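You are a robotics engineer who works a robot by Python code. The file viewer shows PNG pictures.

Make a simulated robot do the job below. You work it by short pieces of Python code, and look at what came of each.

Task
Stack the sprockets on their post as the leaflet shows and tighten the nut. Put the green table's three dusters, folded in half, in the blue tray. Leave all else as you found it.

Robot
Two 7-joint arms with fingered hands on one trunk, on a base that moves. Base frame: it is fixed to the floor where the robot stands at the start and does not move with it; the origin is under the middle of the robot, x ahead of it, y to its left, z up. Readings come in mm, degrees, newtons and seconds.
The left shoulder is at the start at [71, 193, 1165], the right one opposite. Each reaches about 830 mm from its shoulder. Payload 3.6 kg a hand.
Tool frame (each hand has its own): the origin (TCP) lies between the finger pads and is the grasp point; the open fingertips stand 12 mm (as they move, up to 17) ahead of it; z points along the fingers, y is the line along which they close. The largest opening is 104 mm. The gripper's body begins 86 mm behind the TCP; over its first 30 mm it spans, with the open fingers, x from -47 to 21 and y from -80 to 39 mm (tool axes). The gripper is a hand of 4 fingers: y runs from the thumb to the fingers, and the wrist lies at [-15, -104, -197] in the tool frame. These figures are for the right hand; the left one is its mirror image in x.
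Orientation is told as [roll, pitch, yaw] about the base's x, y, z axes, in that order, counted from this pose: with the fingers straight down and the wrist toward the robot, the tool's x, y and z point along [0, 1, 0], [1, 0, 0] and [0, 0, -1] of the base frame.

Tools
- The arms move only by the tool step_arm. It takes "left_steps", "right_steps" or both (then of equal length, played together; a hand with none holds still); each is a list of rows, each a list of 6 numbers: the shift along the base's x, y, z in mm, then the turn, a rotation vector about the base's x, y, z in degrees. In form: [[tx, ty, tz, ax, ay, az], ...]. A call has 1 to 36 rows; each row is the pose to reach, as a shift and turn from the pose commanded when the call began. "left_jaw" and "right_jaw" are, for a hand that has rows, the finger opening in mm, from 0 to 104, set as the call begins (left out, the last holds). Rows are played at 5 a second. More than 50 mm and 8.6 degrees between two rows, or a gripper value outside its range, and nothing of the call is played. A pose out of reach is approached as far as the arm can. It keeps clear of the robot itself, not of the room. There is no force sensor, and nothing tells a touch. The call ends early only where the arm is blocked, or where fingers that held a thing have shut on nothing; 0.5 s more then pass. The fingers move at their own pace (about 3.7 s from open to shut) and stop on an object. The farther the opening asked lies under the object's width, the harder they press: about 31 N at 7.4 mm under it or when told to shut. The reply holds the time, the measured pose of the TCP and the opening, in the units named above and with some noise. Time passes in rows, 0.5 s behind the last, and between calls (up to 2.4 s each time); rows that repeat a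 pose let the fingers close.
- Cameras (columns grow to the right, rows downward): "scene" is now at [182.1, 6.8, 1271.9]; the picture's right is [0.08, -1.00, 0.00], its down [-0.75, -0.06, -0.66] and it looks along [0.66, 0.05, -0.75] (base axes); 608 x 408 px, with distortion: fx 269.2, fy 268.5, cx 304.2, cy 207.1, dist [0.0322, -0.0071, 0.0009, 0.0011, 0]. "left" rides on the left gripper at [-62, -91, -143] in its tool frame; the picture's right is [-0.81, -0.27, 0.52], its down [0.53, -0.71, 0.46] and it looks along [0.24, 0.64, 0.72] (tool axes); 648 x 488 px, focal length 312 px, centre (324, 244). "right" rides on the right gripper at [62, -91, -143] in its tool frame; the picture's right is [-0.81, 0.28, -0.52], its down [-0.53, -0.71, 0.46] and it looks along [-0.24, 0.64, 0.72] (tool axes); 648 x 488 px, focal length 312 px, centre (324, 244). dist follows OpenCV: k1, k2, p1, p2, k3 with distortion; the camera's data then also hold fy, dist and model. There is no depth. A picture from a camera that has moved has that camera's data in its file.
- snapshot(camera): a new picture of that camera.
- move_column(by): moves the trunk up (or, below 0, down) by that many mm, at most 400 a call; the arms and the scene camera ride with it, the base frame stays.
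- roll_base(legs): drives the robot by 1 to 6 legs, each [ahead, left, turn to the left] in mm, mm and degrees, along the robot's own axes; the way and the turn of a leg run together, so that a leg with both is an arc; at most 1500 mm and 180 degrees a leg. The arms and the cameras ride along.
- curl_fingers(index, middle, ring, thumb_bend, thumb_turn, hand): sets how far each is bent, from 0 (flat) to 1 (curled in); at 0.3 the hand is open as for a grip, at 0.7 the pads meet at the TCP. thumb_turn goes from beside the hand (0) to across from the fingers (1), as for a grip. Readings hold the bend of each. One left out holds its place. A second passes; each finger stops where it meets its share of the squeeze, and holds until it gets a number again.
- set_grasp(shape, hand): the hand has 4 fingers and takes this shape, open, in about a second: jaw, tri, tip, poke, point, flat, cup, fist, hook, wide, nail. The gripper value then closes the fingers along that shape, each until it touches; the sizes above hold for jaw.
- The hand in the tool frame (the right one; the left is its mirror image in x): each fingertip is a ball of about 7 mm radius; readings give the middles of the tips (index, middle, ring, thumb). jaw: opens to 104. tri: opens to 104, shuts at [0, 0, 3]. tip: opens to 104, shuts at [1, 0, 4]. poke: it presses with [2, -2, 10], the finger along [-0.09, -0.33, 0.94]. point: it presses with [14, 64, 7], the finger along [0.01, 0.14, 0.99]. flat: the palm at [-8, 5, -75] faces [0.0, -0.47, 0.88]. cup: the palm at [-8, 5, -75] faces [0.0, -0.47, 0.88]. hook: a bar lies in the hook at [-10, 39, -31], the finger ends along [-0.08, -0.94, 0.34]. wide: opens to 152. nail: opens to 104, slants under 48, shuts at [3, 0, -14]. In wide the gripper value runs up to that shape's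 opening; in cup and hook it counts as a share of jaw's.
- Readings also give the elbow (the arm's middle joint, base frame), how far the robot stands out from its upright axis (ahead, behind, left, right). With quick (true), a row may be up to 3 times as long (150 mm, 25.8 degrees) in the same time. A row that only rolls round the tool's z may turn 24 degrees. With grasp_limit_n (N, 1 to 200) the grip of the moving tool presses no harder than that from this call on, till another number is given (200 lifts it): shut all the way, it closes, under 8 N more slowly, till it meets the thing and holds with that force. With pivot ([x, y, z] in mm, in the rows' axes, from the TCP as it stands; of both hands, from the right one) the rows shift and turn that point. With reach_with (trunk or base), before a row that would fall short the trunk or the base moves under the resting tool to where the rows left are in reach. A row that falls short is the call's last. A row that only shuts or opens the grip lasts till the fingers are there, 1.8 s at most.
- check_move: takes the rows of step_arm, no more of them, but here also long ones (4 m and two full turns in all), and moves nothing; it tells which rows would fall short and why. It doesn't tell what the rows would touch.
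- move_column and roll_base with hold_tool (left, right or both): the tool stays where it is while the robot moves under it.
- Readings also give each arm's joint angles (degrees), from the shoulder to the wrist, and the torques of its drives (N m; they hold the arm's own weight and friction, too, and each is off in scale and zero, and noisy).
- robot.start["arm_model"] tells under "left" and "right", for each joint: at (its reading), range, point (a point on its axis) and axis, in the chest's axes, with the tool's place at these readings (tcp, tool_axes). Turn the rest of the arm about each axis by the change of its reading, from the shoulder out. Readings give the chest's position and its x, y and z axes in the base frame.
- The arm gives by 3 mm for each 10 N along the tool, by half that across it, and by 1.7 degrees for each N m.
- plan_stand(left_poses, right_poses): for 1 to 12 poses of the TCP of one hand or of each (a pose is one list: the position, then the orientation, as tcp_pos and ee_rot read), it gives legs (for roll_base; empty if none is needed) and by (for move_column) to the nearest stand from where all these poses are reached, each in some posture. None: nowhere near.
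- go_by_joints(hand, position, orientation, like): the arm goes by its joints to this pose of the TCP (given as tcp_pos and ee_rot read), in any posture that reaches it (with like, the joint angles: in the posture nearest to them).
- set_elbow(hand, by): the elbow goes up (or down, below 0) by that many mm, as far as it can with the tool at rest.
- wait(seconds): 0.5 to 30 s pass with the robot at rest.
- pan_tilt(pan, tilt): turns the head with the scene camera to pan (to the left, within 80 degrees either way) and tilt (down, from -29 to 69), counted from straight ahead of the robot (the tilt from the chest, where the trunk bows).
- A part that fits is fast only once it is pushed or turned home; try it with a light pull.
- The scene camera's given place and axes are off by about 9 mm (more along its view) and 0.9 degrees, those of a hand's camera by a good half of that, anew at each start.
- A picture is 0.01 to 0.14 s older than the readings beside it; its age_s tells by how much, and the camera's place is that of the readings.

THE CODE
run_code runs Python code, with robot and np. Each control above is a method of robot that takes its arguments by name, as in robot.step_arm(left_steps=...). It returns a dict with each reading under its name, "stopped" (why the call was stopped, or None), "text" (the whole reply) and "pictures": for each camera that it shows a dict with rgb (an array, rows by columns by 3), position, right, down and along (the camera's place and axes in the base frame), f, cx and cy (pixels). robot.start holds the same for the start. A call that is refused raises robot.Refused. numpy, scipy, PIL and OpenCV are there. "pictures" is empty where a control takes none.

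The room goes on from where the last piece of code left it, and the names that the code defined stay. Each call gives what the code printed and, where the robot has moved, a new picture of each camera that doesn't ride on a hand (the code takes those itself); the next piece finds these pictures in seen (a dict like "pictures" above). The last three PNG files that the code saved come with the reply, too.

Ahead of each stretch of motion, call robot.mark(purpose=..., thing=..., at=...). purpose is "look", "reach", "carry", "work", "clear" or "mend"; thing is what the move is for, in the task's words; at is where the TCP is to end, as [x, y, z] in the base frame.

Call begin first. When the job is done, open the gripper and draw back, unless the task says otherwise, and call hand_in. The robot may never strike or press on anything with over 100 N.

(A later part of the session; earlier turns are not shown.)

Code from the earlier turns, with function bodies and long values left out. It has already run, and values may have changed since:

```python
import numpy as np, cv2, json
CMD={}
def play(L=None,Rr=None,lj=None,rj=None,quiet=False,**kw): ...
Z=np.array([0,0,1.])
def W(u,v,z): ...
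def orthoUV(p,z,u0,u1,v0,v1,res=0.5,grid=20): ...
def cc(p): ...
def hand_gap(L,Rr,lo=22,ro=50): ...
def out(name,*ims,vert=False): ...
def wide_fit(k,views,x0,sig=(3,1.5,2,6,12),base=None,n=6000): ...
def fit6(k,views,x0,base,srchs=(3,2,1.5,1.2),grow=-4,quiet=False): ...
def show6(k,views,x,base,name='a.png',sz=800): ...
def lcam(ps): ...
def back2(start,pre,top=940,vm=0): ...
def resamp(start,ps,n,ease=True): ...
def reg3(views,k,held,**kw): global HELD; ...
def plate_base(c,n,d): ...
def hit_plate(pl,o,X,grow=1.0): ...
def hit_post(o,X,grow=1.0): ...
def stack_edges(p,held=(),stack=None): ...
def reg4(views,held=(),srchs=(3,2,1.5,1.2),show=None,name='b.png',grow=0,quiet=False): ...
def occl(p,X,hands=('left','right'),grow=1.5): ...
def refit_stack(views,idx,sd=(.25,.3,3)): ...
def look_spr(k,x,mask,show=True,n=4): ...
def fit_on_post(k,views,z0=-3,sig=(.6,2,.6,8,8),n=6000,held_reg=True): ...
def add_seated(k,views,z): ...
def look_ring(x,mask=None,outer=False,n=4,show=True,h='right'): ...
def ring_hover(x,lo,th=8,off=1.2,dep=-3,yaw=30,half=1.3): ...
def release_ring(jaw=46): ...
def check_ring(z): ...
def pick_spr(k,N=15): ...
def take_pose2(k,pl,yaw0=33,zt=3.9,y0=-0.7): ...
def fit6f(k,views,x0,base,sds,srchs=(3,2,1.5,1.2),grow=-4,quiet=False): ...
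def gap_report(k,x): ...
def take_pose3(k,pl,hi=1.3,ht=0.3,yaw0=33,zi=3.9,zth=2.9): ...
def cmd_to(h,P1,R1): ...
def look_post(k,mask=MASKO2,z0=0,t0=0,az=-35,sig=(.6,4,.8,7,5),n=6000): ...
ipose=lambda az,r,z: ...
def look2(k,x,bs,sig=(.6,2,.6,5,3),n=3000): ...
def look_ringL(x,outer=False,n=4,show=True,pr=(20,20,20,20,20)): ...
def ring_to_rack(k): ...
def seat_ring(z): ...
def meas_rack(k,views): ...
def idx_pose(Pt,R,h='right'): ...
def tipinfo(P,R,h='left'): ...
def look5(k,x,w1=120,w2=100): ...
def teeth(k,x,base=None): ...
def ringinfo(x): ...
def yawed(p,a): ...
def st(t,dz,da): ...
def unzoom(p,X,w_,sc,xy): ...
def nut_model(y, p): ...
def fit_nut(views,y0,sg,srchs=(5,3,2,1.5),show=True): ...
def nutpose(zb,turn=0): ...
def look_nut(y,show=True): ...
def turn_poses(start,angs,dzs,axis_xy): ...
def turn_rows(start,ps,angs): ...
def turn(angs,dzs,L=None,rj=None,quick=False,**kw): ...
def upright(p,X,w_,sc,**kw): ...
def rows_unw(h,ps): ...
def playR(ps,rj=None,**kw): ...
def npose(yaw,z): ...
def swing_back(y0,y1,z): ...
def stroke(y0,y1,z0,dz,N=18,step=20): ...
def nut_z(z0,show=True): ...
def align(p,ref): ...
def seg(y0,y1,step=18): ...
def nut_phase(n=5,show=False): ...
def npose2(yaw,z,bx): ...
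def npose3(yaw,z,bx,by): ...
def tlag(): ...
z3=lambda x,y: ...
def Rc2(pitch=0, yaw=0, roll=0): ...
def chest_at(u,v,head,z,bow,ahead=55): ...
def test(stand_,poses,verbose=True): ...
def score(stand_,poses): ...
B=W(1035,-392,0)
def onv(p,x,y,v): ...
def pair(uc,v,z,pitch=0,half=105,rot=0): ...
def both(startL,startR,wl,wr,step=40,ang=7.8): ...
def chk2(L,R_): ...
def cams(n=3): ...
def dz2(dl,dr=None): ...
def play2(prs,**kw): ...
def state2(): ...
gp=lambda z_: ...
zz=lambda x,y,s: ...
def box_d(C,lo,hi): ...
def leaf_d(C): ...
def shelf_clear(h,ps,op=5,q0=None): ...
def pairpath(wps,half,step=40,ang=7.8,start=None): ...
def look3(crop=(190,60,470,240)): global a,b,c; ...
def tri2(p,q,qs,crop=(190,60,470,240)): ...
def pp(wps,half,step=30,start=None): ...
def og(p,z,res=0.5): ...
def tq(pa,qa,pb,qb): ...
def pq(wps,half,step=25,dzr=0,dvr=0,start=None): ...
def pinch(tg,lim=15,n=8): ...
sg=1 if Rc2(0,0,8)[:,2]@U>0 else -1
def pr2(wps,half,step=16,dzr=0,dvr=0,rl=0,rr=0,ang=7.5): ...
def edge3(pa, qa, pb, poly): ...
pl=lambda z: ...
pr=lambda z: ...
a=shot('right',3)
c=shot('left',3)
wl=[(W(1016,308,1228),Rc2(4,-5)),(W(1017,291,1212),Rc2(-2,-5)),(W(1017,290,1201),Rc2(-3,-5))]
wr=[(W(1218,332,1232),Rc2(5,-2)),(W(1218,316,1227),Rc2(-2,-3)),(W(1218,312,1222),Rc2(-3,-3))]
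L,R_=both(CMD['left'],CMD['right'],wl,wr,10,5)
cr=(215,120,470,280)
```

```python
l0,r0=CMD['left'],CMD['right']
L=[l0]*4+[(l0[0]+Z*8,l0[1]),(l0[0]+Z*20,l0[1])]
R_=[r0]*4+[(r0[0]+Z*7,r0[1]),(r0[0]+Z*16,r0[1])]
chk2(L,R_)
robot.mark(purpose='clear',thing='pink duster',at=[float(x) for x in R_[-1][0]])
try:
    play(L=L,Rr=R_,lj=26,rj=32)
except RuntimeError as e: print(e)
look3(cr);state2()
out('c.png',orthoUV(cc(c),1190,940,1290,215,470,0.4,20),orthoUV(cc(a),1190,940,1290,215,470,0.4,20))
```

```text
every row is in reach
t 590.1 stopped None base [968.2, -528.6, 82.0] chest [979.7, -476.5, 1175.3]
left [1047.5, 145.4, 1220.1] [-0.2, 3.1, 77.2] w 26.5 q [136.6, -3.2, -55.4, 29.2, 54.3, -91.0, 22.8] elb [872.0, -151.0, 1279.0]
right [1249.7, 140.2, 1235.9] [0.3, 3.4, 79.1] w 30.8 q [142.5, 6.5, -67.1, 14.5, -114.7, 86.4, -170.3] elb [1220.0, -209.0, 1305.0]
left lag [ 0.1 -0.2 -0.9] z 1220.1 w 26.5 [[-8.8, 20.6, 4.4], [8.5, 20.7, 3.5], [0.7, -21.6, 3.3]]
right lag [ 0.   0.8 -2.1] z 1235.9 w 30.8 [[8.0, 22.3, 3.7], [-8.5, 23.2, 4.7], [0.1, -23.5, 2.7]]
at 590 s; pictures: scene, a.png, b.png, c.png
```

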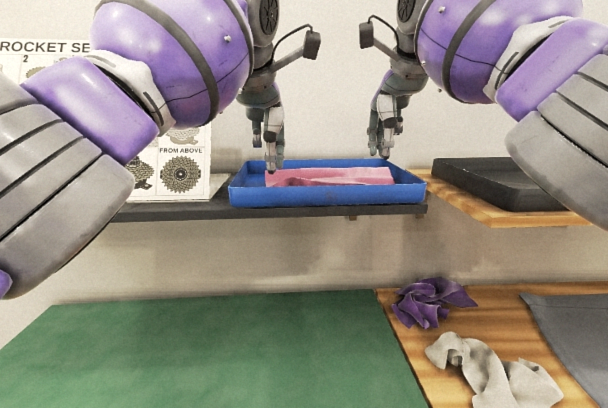

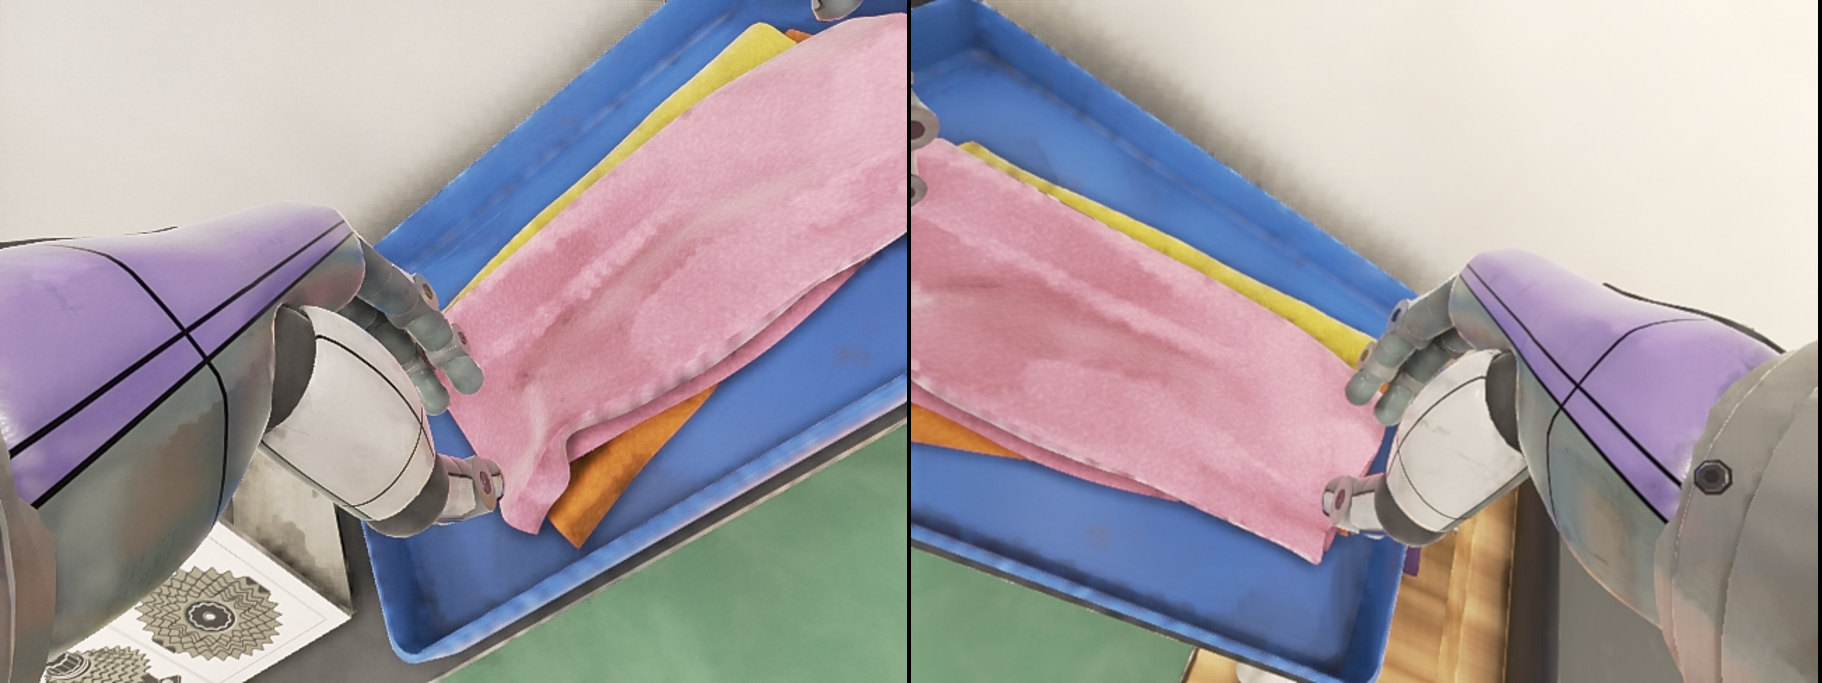

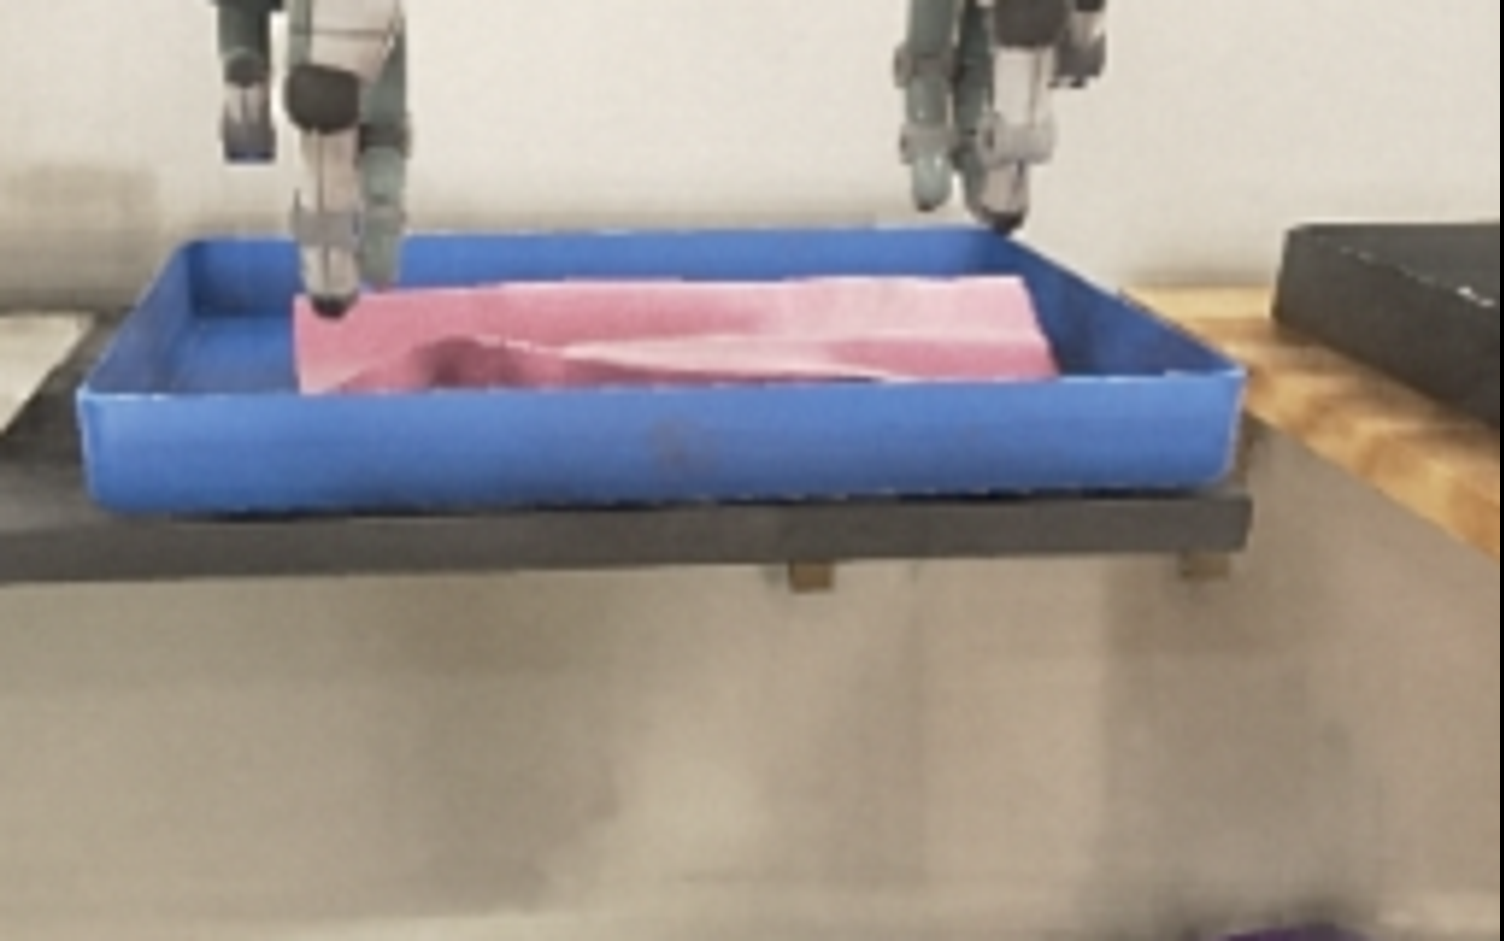

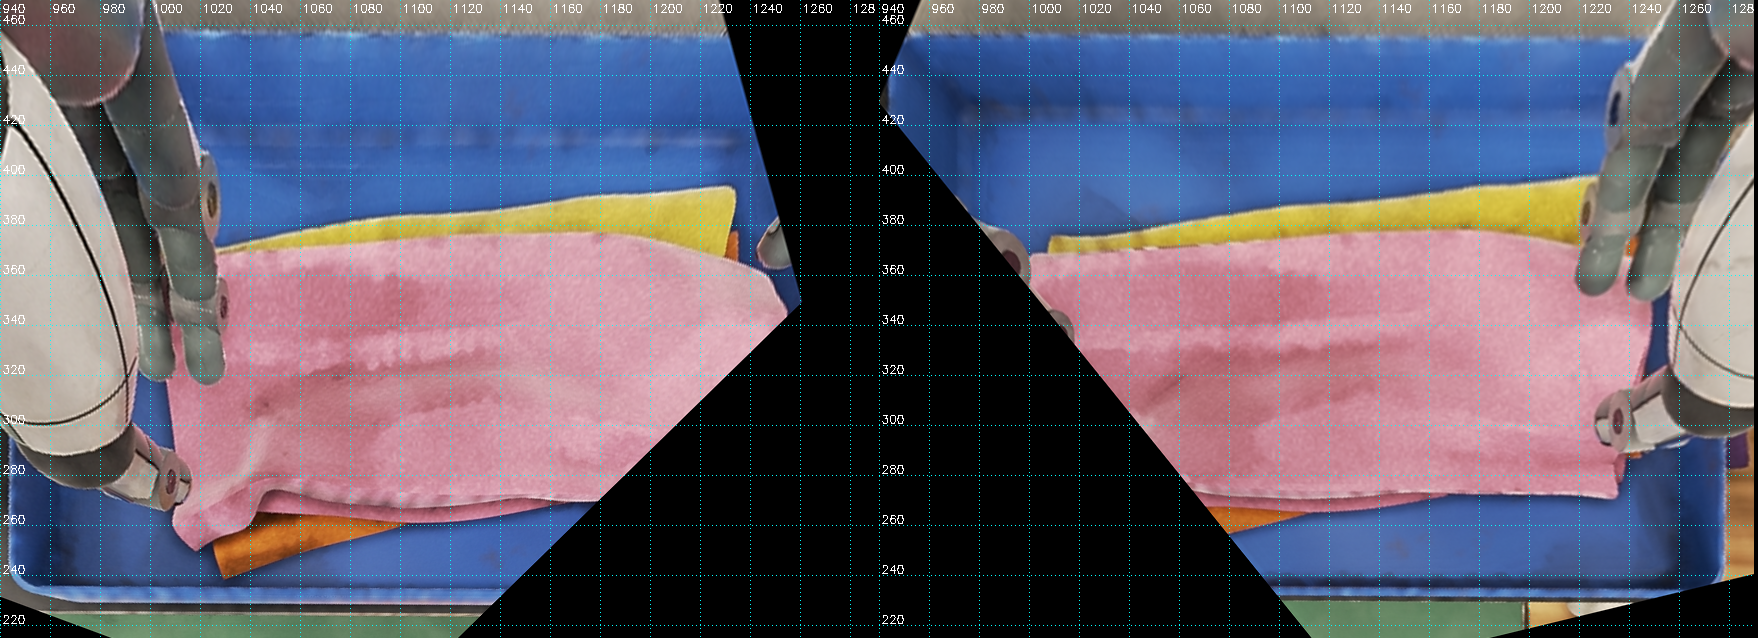

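```python
l0,r0=CMD['left'],CMD['right']
wl=[(W(1012,268,1245),Rc2(0,-4)),(W(1000,165,1262),Rc2(8,-2))]
wr=[(W(1219,285,1255),Rc2(0,-2)),(W(1225,165,1262),Rc2(8,0))]
L,R_=both(l0,r0,wl,wr,32,7)
ok=chk2(L,R_);shelf_clear('left',L,60);shelf_clear('right',R_,60);hand_gap(L,R_,60,60);print(len(L))
```

```text
every row is in reach
left worst 0.1 margin 3 q [ 130.   17.  -51.   89.   56. -112.   53.] | shelf 71 rim 38 leaflet 58 next shelf 292
right worst 0.1 margin 13 q [ 135.   43.  -60.   95. -109.  102. -135.] | shelf 84 rim 50 leaflet 247 next shelf 102
hand gap 33
5
at 590 s; pictures: scene
```

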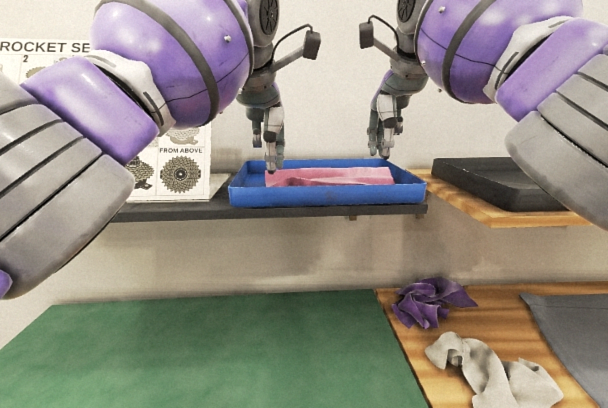

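```python
from PIL import Image
A=Image.fromarray(c['rgb']).crop((300,230,540,420)).resize((960,760),Image.LANCZOS)
B=Image.fromarray(a['rgb']).crop((130,220,370,410)).resize((960,760),Image.LANCZOS)
M=Image.new('RGB',(1920,760));M.paste(A,(0,0));M.paste(B,(960,0));M.save('d.png')
```

```text
Traceback (most recent call last):
  File "code349", line 2, in <module>
    A=Image.fromarray(c['rgb']).crop((300,230,540,420)).resize((960,760),Image.LANCZOS)
      ~~~~~~~~~~~~~~~^^^^^^^^^^
TypeError: Cannot handle this data type: (1, 1, 3), <f8
at 590 s; pictures: none, as the robot has not moved
```

```python
def u8_(x):
    x=np.asarray(x); 
    return np.clip(x*(255 if x.max()<=1.01 else 1),0,255).astype(np.uint8)
A_=Image.fromarray(u8_(c['rgb'])).crop((300,230,540,420)).resize((960,760),Image.LANCZOS)
B_=Image.fromarray(u8_(a['rgb'])).crop((130,220,370,410)).resize((960,760),Image.LANCZOS)
M_=Image.new('RGB',(1920,760));M_.paste(A_,(0,0));M_.paste(B_,(960,0));M_.save('d.png')
```

```text
at 590 s; pictures: d.png
```

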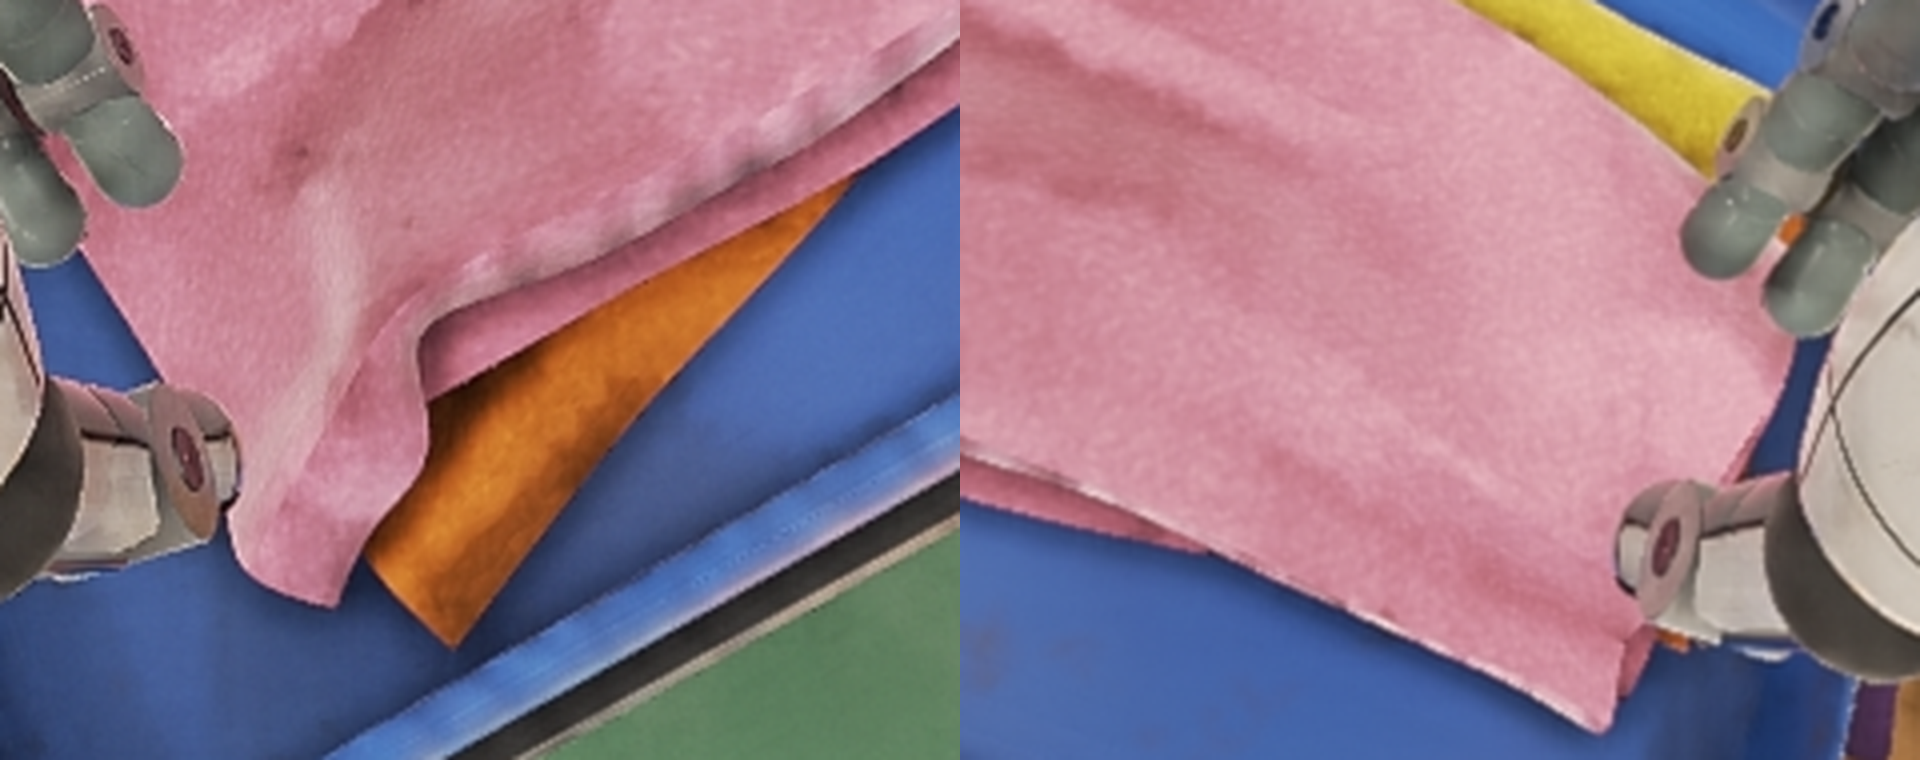

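```python
robot.mark(purpose='clear',thing='pink duster',at=[float(x) for x in R_[-1][0]])
try:
    play(L=L,Rr=R_,lj=60,rj=60)
except RuntimeError as e: print(e)
look3(cr);state2()
out('c.png',orthoUV(cc(c),1188,940,1290,215,470,0.4,20),orthoUV(cc(a),1188,940,1290,215,470,0.4,20))
```

```text
t 592.6 stopped None base [968.2, -528.6, 82.0] chest [979.8, -476.6, 1176.1]
left [1013.5, 23.0, 1262.0] [0.2, -7.5, 80.1] w 59.3 q [138.2, 21.3, -63.7, 88.8, 66.7, -104.0, 57.6] elb [742.0, -145.0, 1281.0]
right [1236.6, -6.6, 1261.3] [0.3, -7.9, 81.9] w 58.9 q [134.4, 42.5, -58.4, 95.2, -110.1, 102.2, -135.0] elb [1396.0, -282.0, 1250.0]
left lag [ 0.4 -1.2  0. ] z 1262.0 w 59.3 [[-8.7, 36.7, 4.2], [9.0, 37.3, 3.8], [0.6, -38.0, 2.8]]
right lag [ 0.5  0.6 -0.7] z 1261.3 w 58.9 [[8.2, 37.2, 4.8], [-9.0, 36.5, 3.5], [0.1, -38.6, 3.2]]
at 593 s; pictures: scene, a.png, b.png, c.png
```

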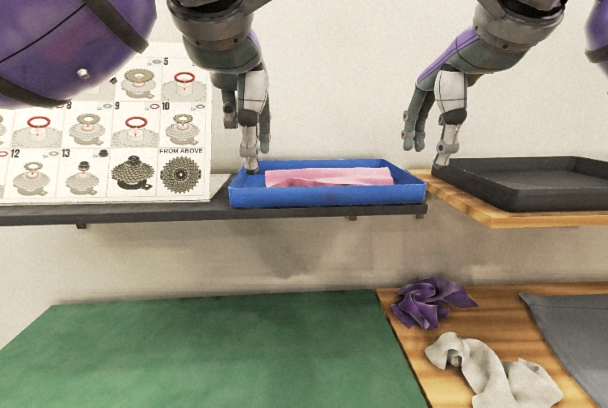

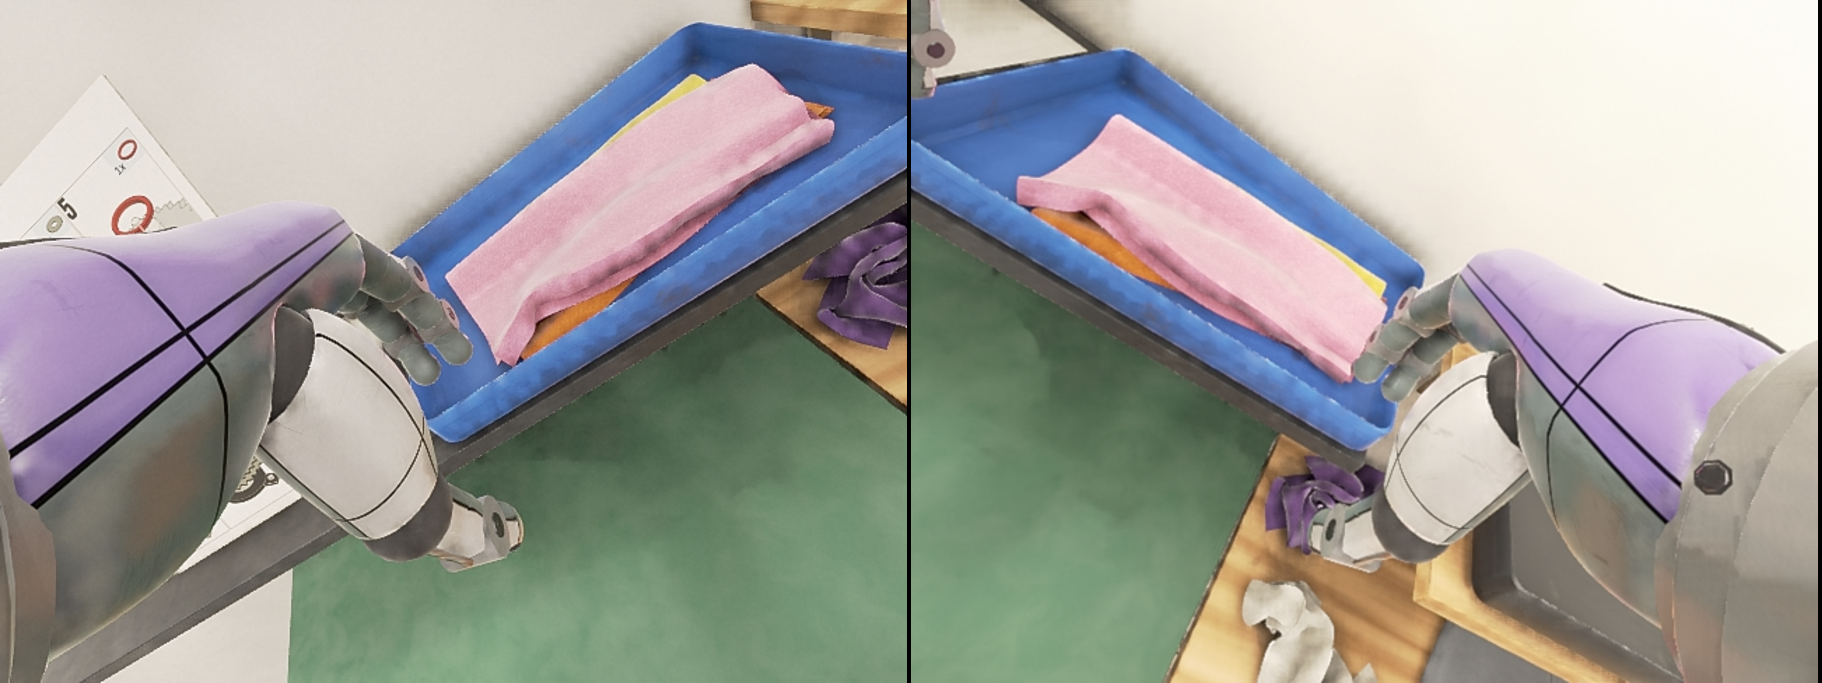

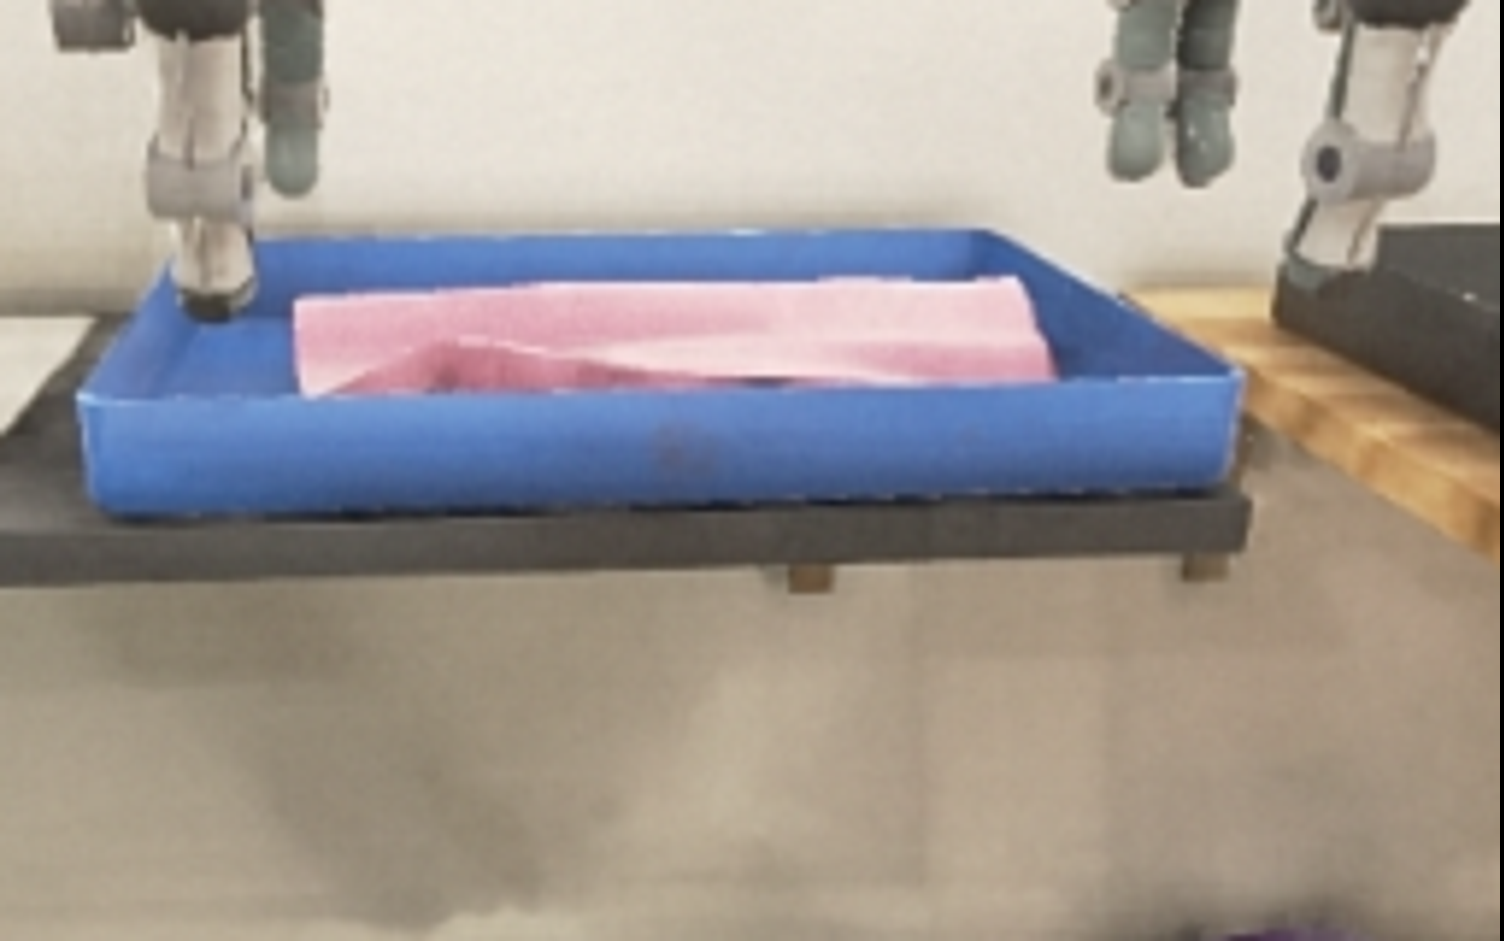

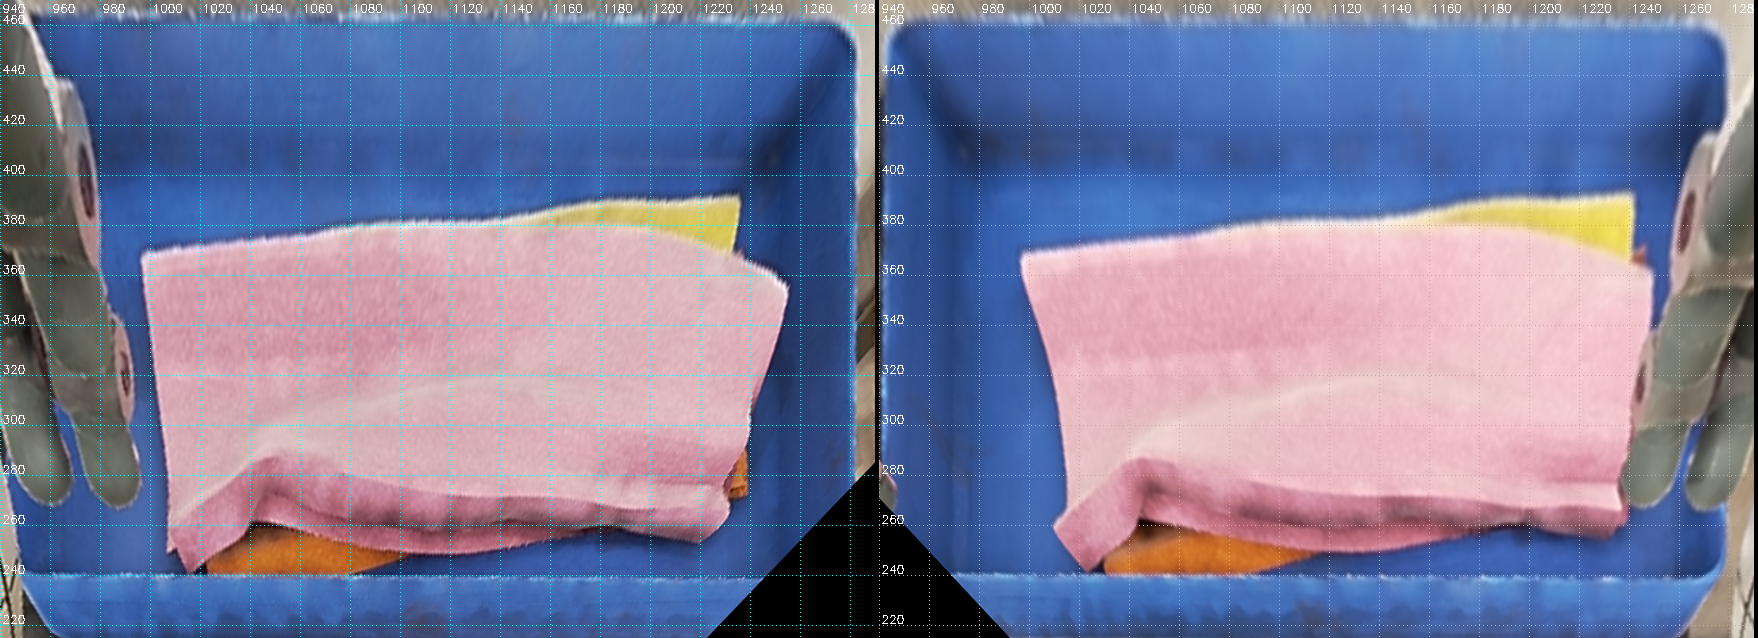

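```python
A_=Image.fromarray(u8_(c['rgb'])).crop((300,20,620,280)).resize((960,780),Image.LANCZOS)
B_=Image.fromarray(u8_(a['rgb'])).crop((50,50,370,310)).resize((960,780),Image.LANCZOS)
M_=Image.new('RGB',(1920,780));M_.paste(A_,(0,0));M_.paste(B_,(960,0));M_.save('d.png')
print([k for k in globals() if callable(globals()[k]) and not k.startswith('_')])
```

```text
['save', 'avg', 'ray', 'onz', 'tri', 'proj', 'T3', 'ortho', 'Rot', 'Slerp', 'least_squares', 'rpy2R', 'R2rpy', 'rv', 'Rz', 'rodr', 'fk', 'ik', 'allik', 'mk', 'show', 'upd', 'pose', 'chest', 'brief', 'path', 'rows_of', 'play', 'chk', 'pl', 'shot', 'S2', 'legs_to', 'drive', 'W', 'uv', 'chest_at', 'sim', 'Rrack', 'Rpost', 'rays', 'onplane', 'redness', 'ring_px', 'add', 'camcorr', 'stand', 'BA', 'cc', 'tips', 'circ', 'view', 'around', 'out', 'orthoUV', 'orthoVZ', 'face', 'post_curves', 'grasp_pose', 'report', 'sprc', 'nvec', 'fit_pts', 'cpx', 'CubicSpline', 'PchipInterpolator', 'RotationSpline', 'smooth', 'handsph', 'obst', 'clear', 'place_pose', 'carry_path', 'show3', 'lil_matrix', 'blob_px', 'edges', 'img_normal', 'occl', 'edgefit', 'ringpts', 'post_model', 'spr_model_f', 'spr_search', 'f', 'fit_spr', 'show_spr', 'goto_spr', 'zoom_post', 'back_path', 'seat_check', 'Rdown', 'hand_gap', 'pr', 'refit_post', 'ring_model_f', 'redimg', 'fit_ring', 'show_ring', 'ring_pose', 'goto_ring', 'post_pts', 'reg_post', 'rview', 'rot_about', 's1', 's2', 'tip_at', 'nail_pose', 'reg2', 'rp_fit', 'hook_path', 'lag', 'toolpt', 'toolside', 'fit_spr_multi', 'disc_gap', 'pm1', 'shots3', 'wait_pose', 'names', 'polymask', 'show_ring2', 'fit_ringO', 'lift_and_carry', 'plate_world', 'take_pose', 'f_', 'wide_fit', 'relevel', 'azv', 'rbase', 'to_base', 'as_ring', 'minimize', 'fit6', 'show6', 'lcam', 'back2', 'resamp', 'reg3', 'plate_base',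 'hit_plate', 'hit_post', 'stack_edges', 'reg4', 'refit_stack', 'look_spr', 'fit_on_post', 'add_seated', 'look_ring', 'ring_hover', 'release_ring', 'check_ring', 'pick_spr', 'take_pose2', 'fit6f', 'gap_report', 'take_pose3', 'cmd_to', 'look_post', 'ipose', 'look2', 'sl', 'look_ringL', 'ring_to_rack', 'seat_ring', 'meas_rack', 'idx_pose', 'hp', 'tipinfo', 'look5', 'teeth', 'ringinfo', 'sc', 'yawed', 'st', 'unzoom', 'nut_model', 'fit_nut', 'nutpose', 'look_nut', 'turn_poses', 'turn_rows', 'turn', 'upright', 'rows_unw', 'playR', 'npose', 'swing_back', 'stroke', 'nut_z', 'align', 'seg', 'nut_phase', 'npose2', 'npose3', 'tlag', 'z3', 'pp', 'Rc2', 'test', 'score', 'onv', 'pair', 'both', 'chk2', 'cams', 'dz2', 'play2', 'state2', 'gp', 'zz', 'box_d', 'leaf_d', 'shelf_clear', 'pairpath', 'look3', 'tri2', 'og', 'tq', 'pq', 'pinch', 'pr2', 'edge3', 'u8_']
at 593 s; pictures: d.png
```

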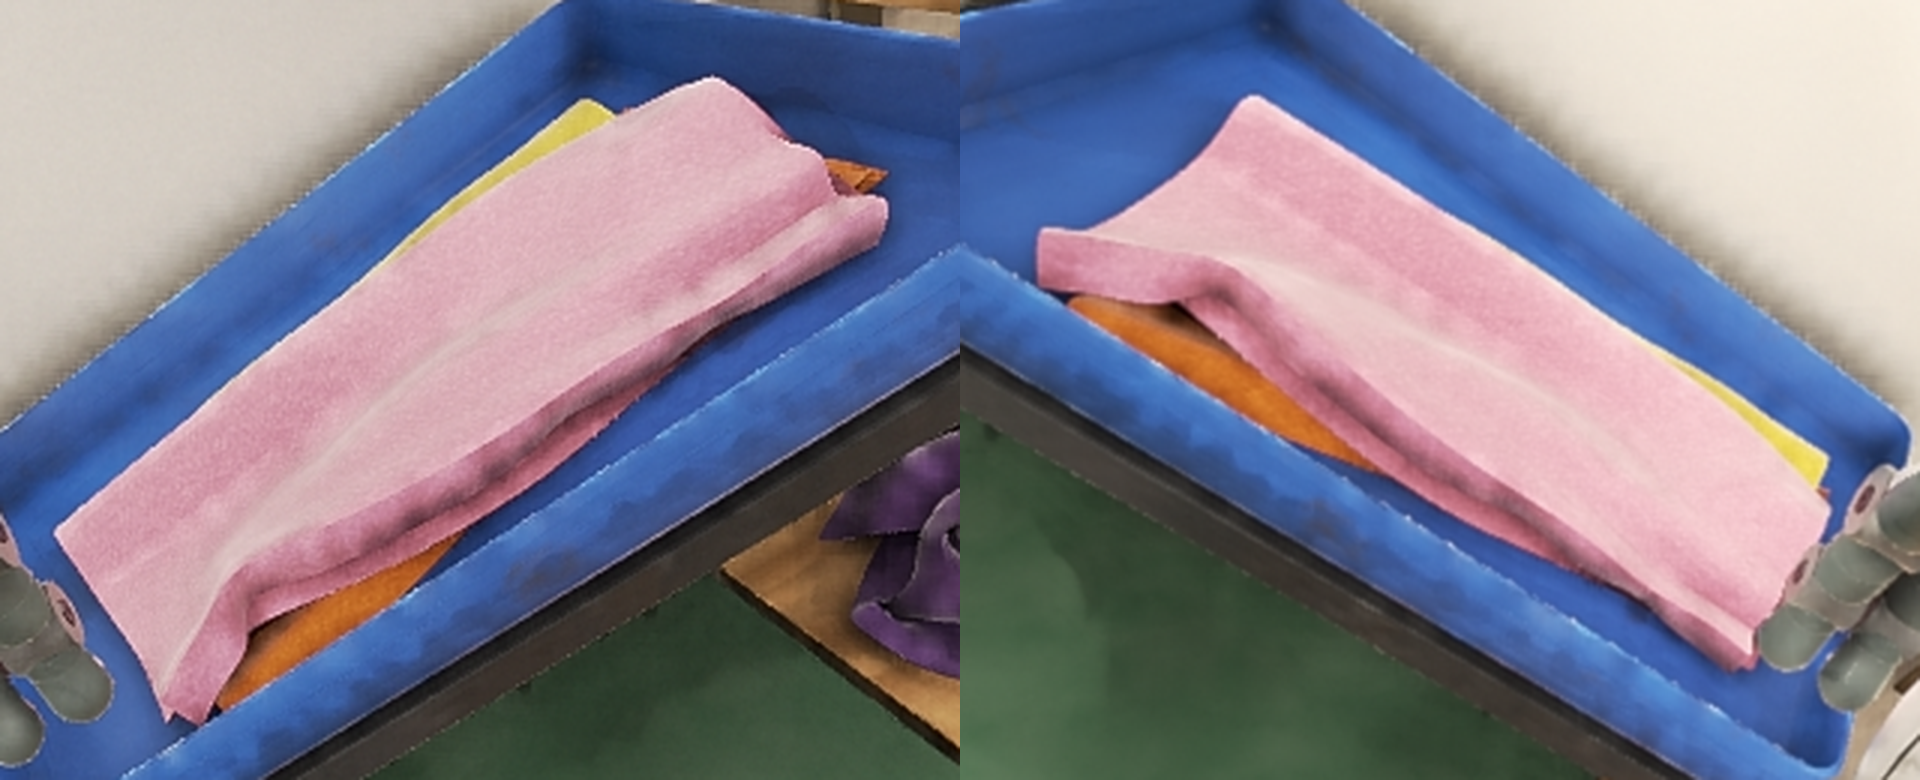

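Request:
hand_in()

```text
Handed in.
```

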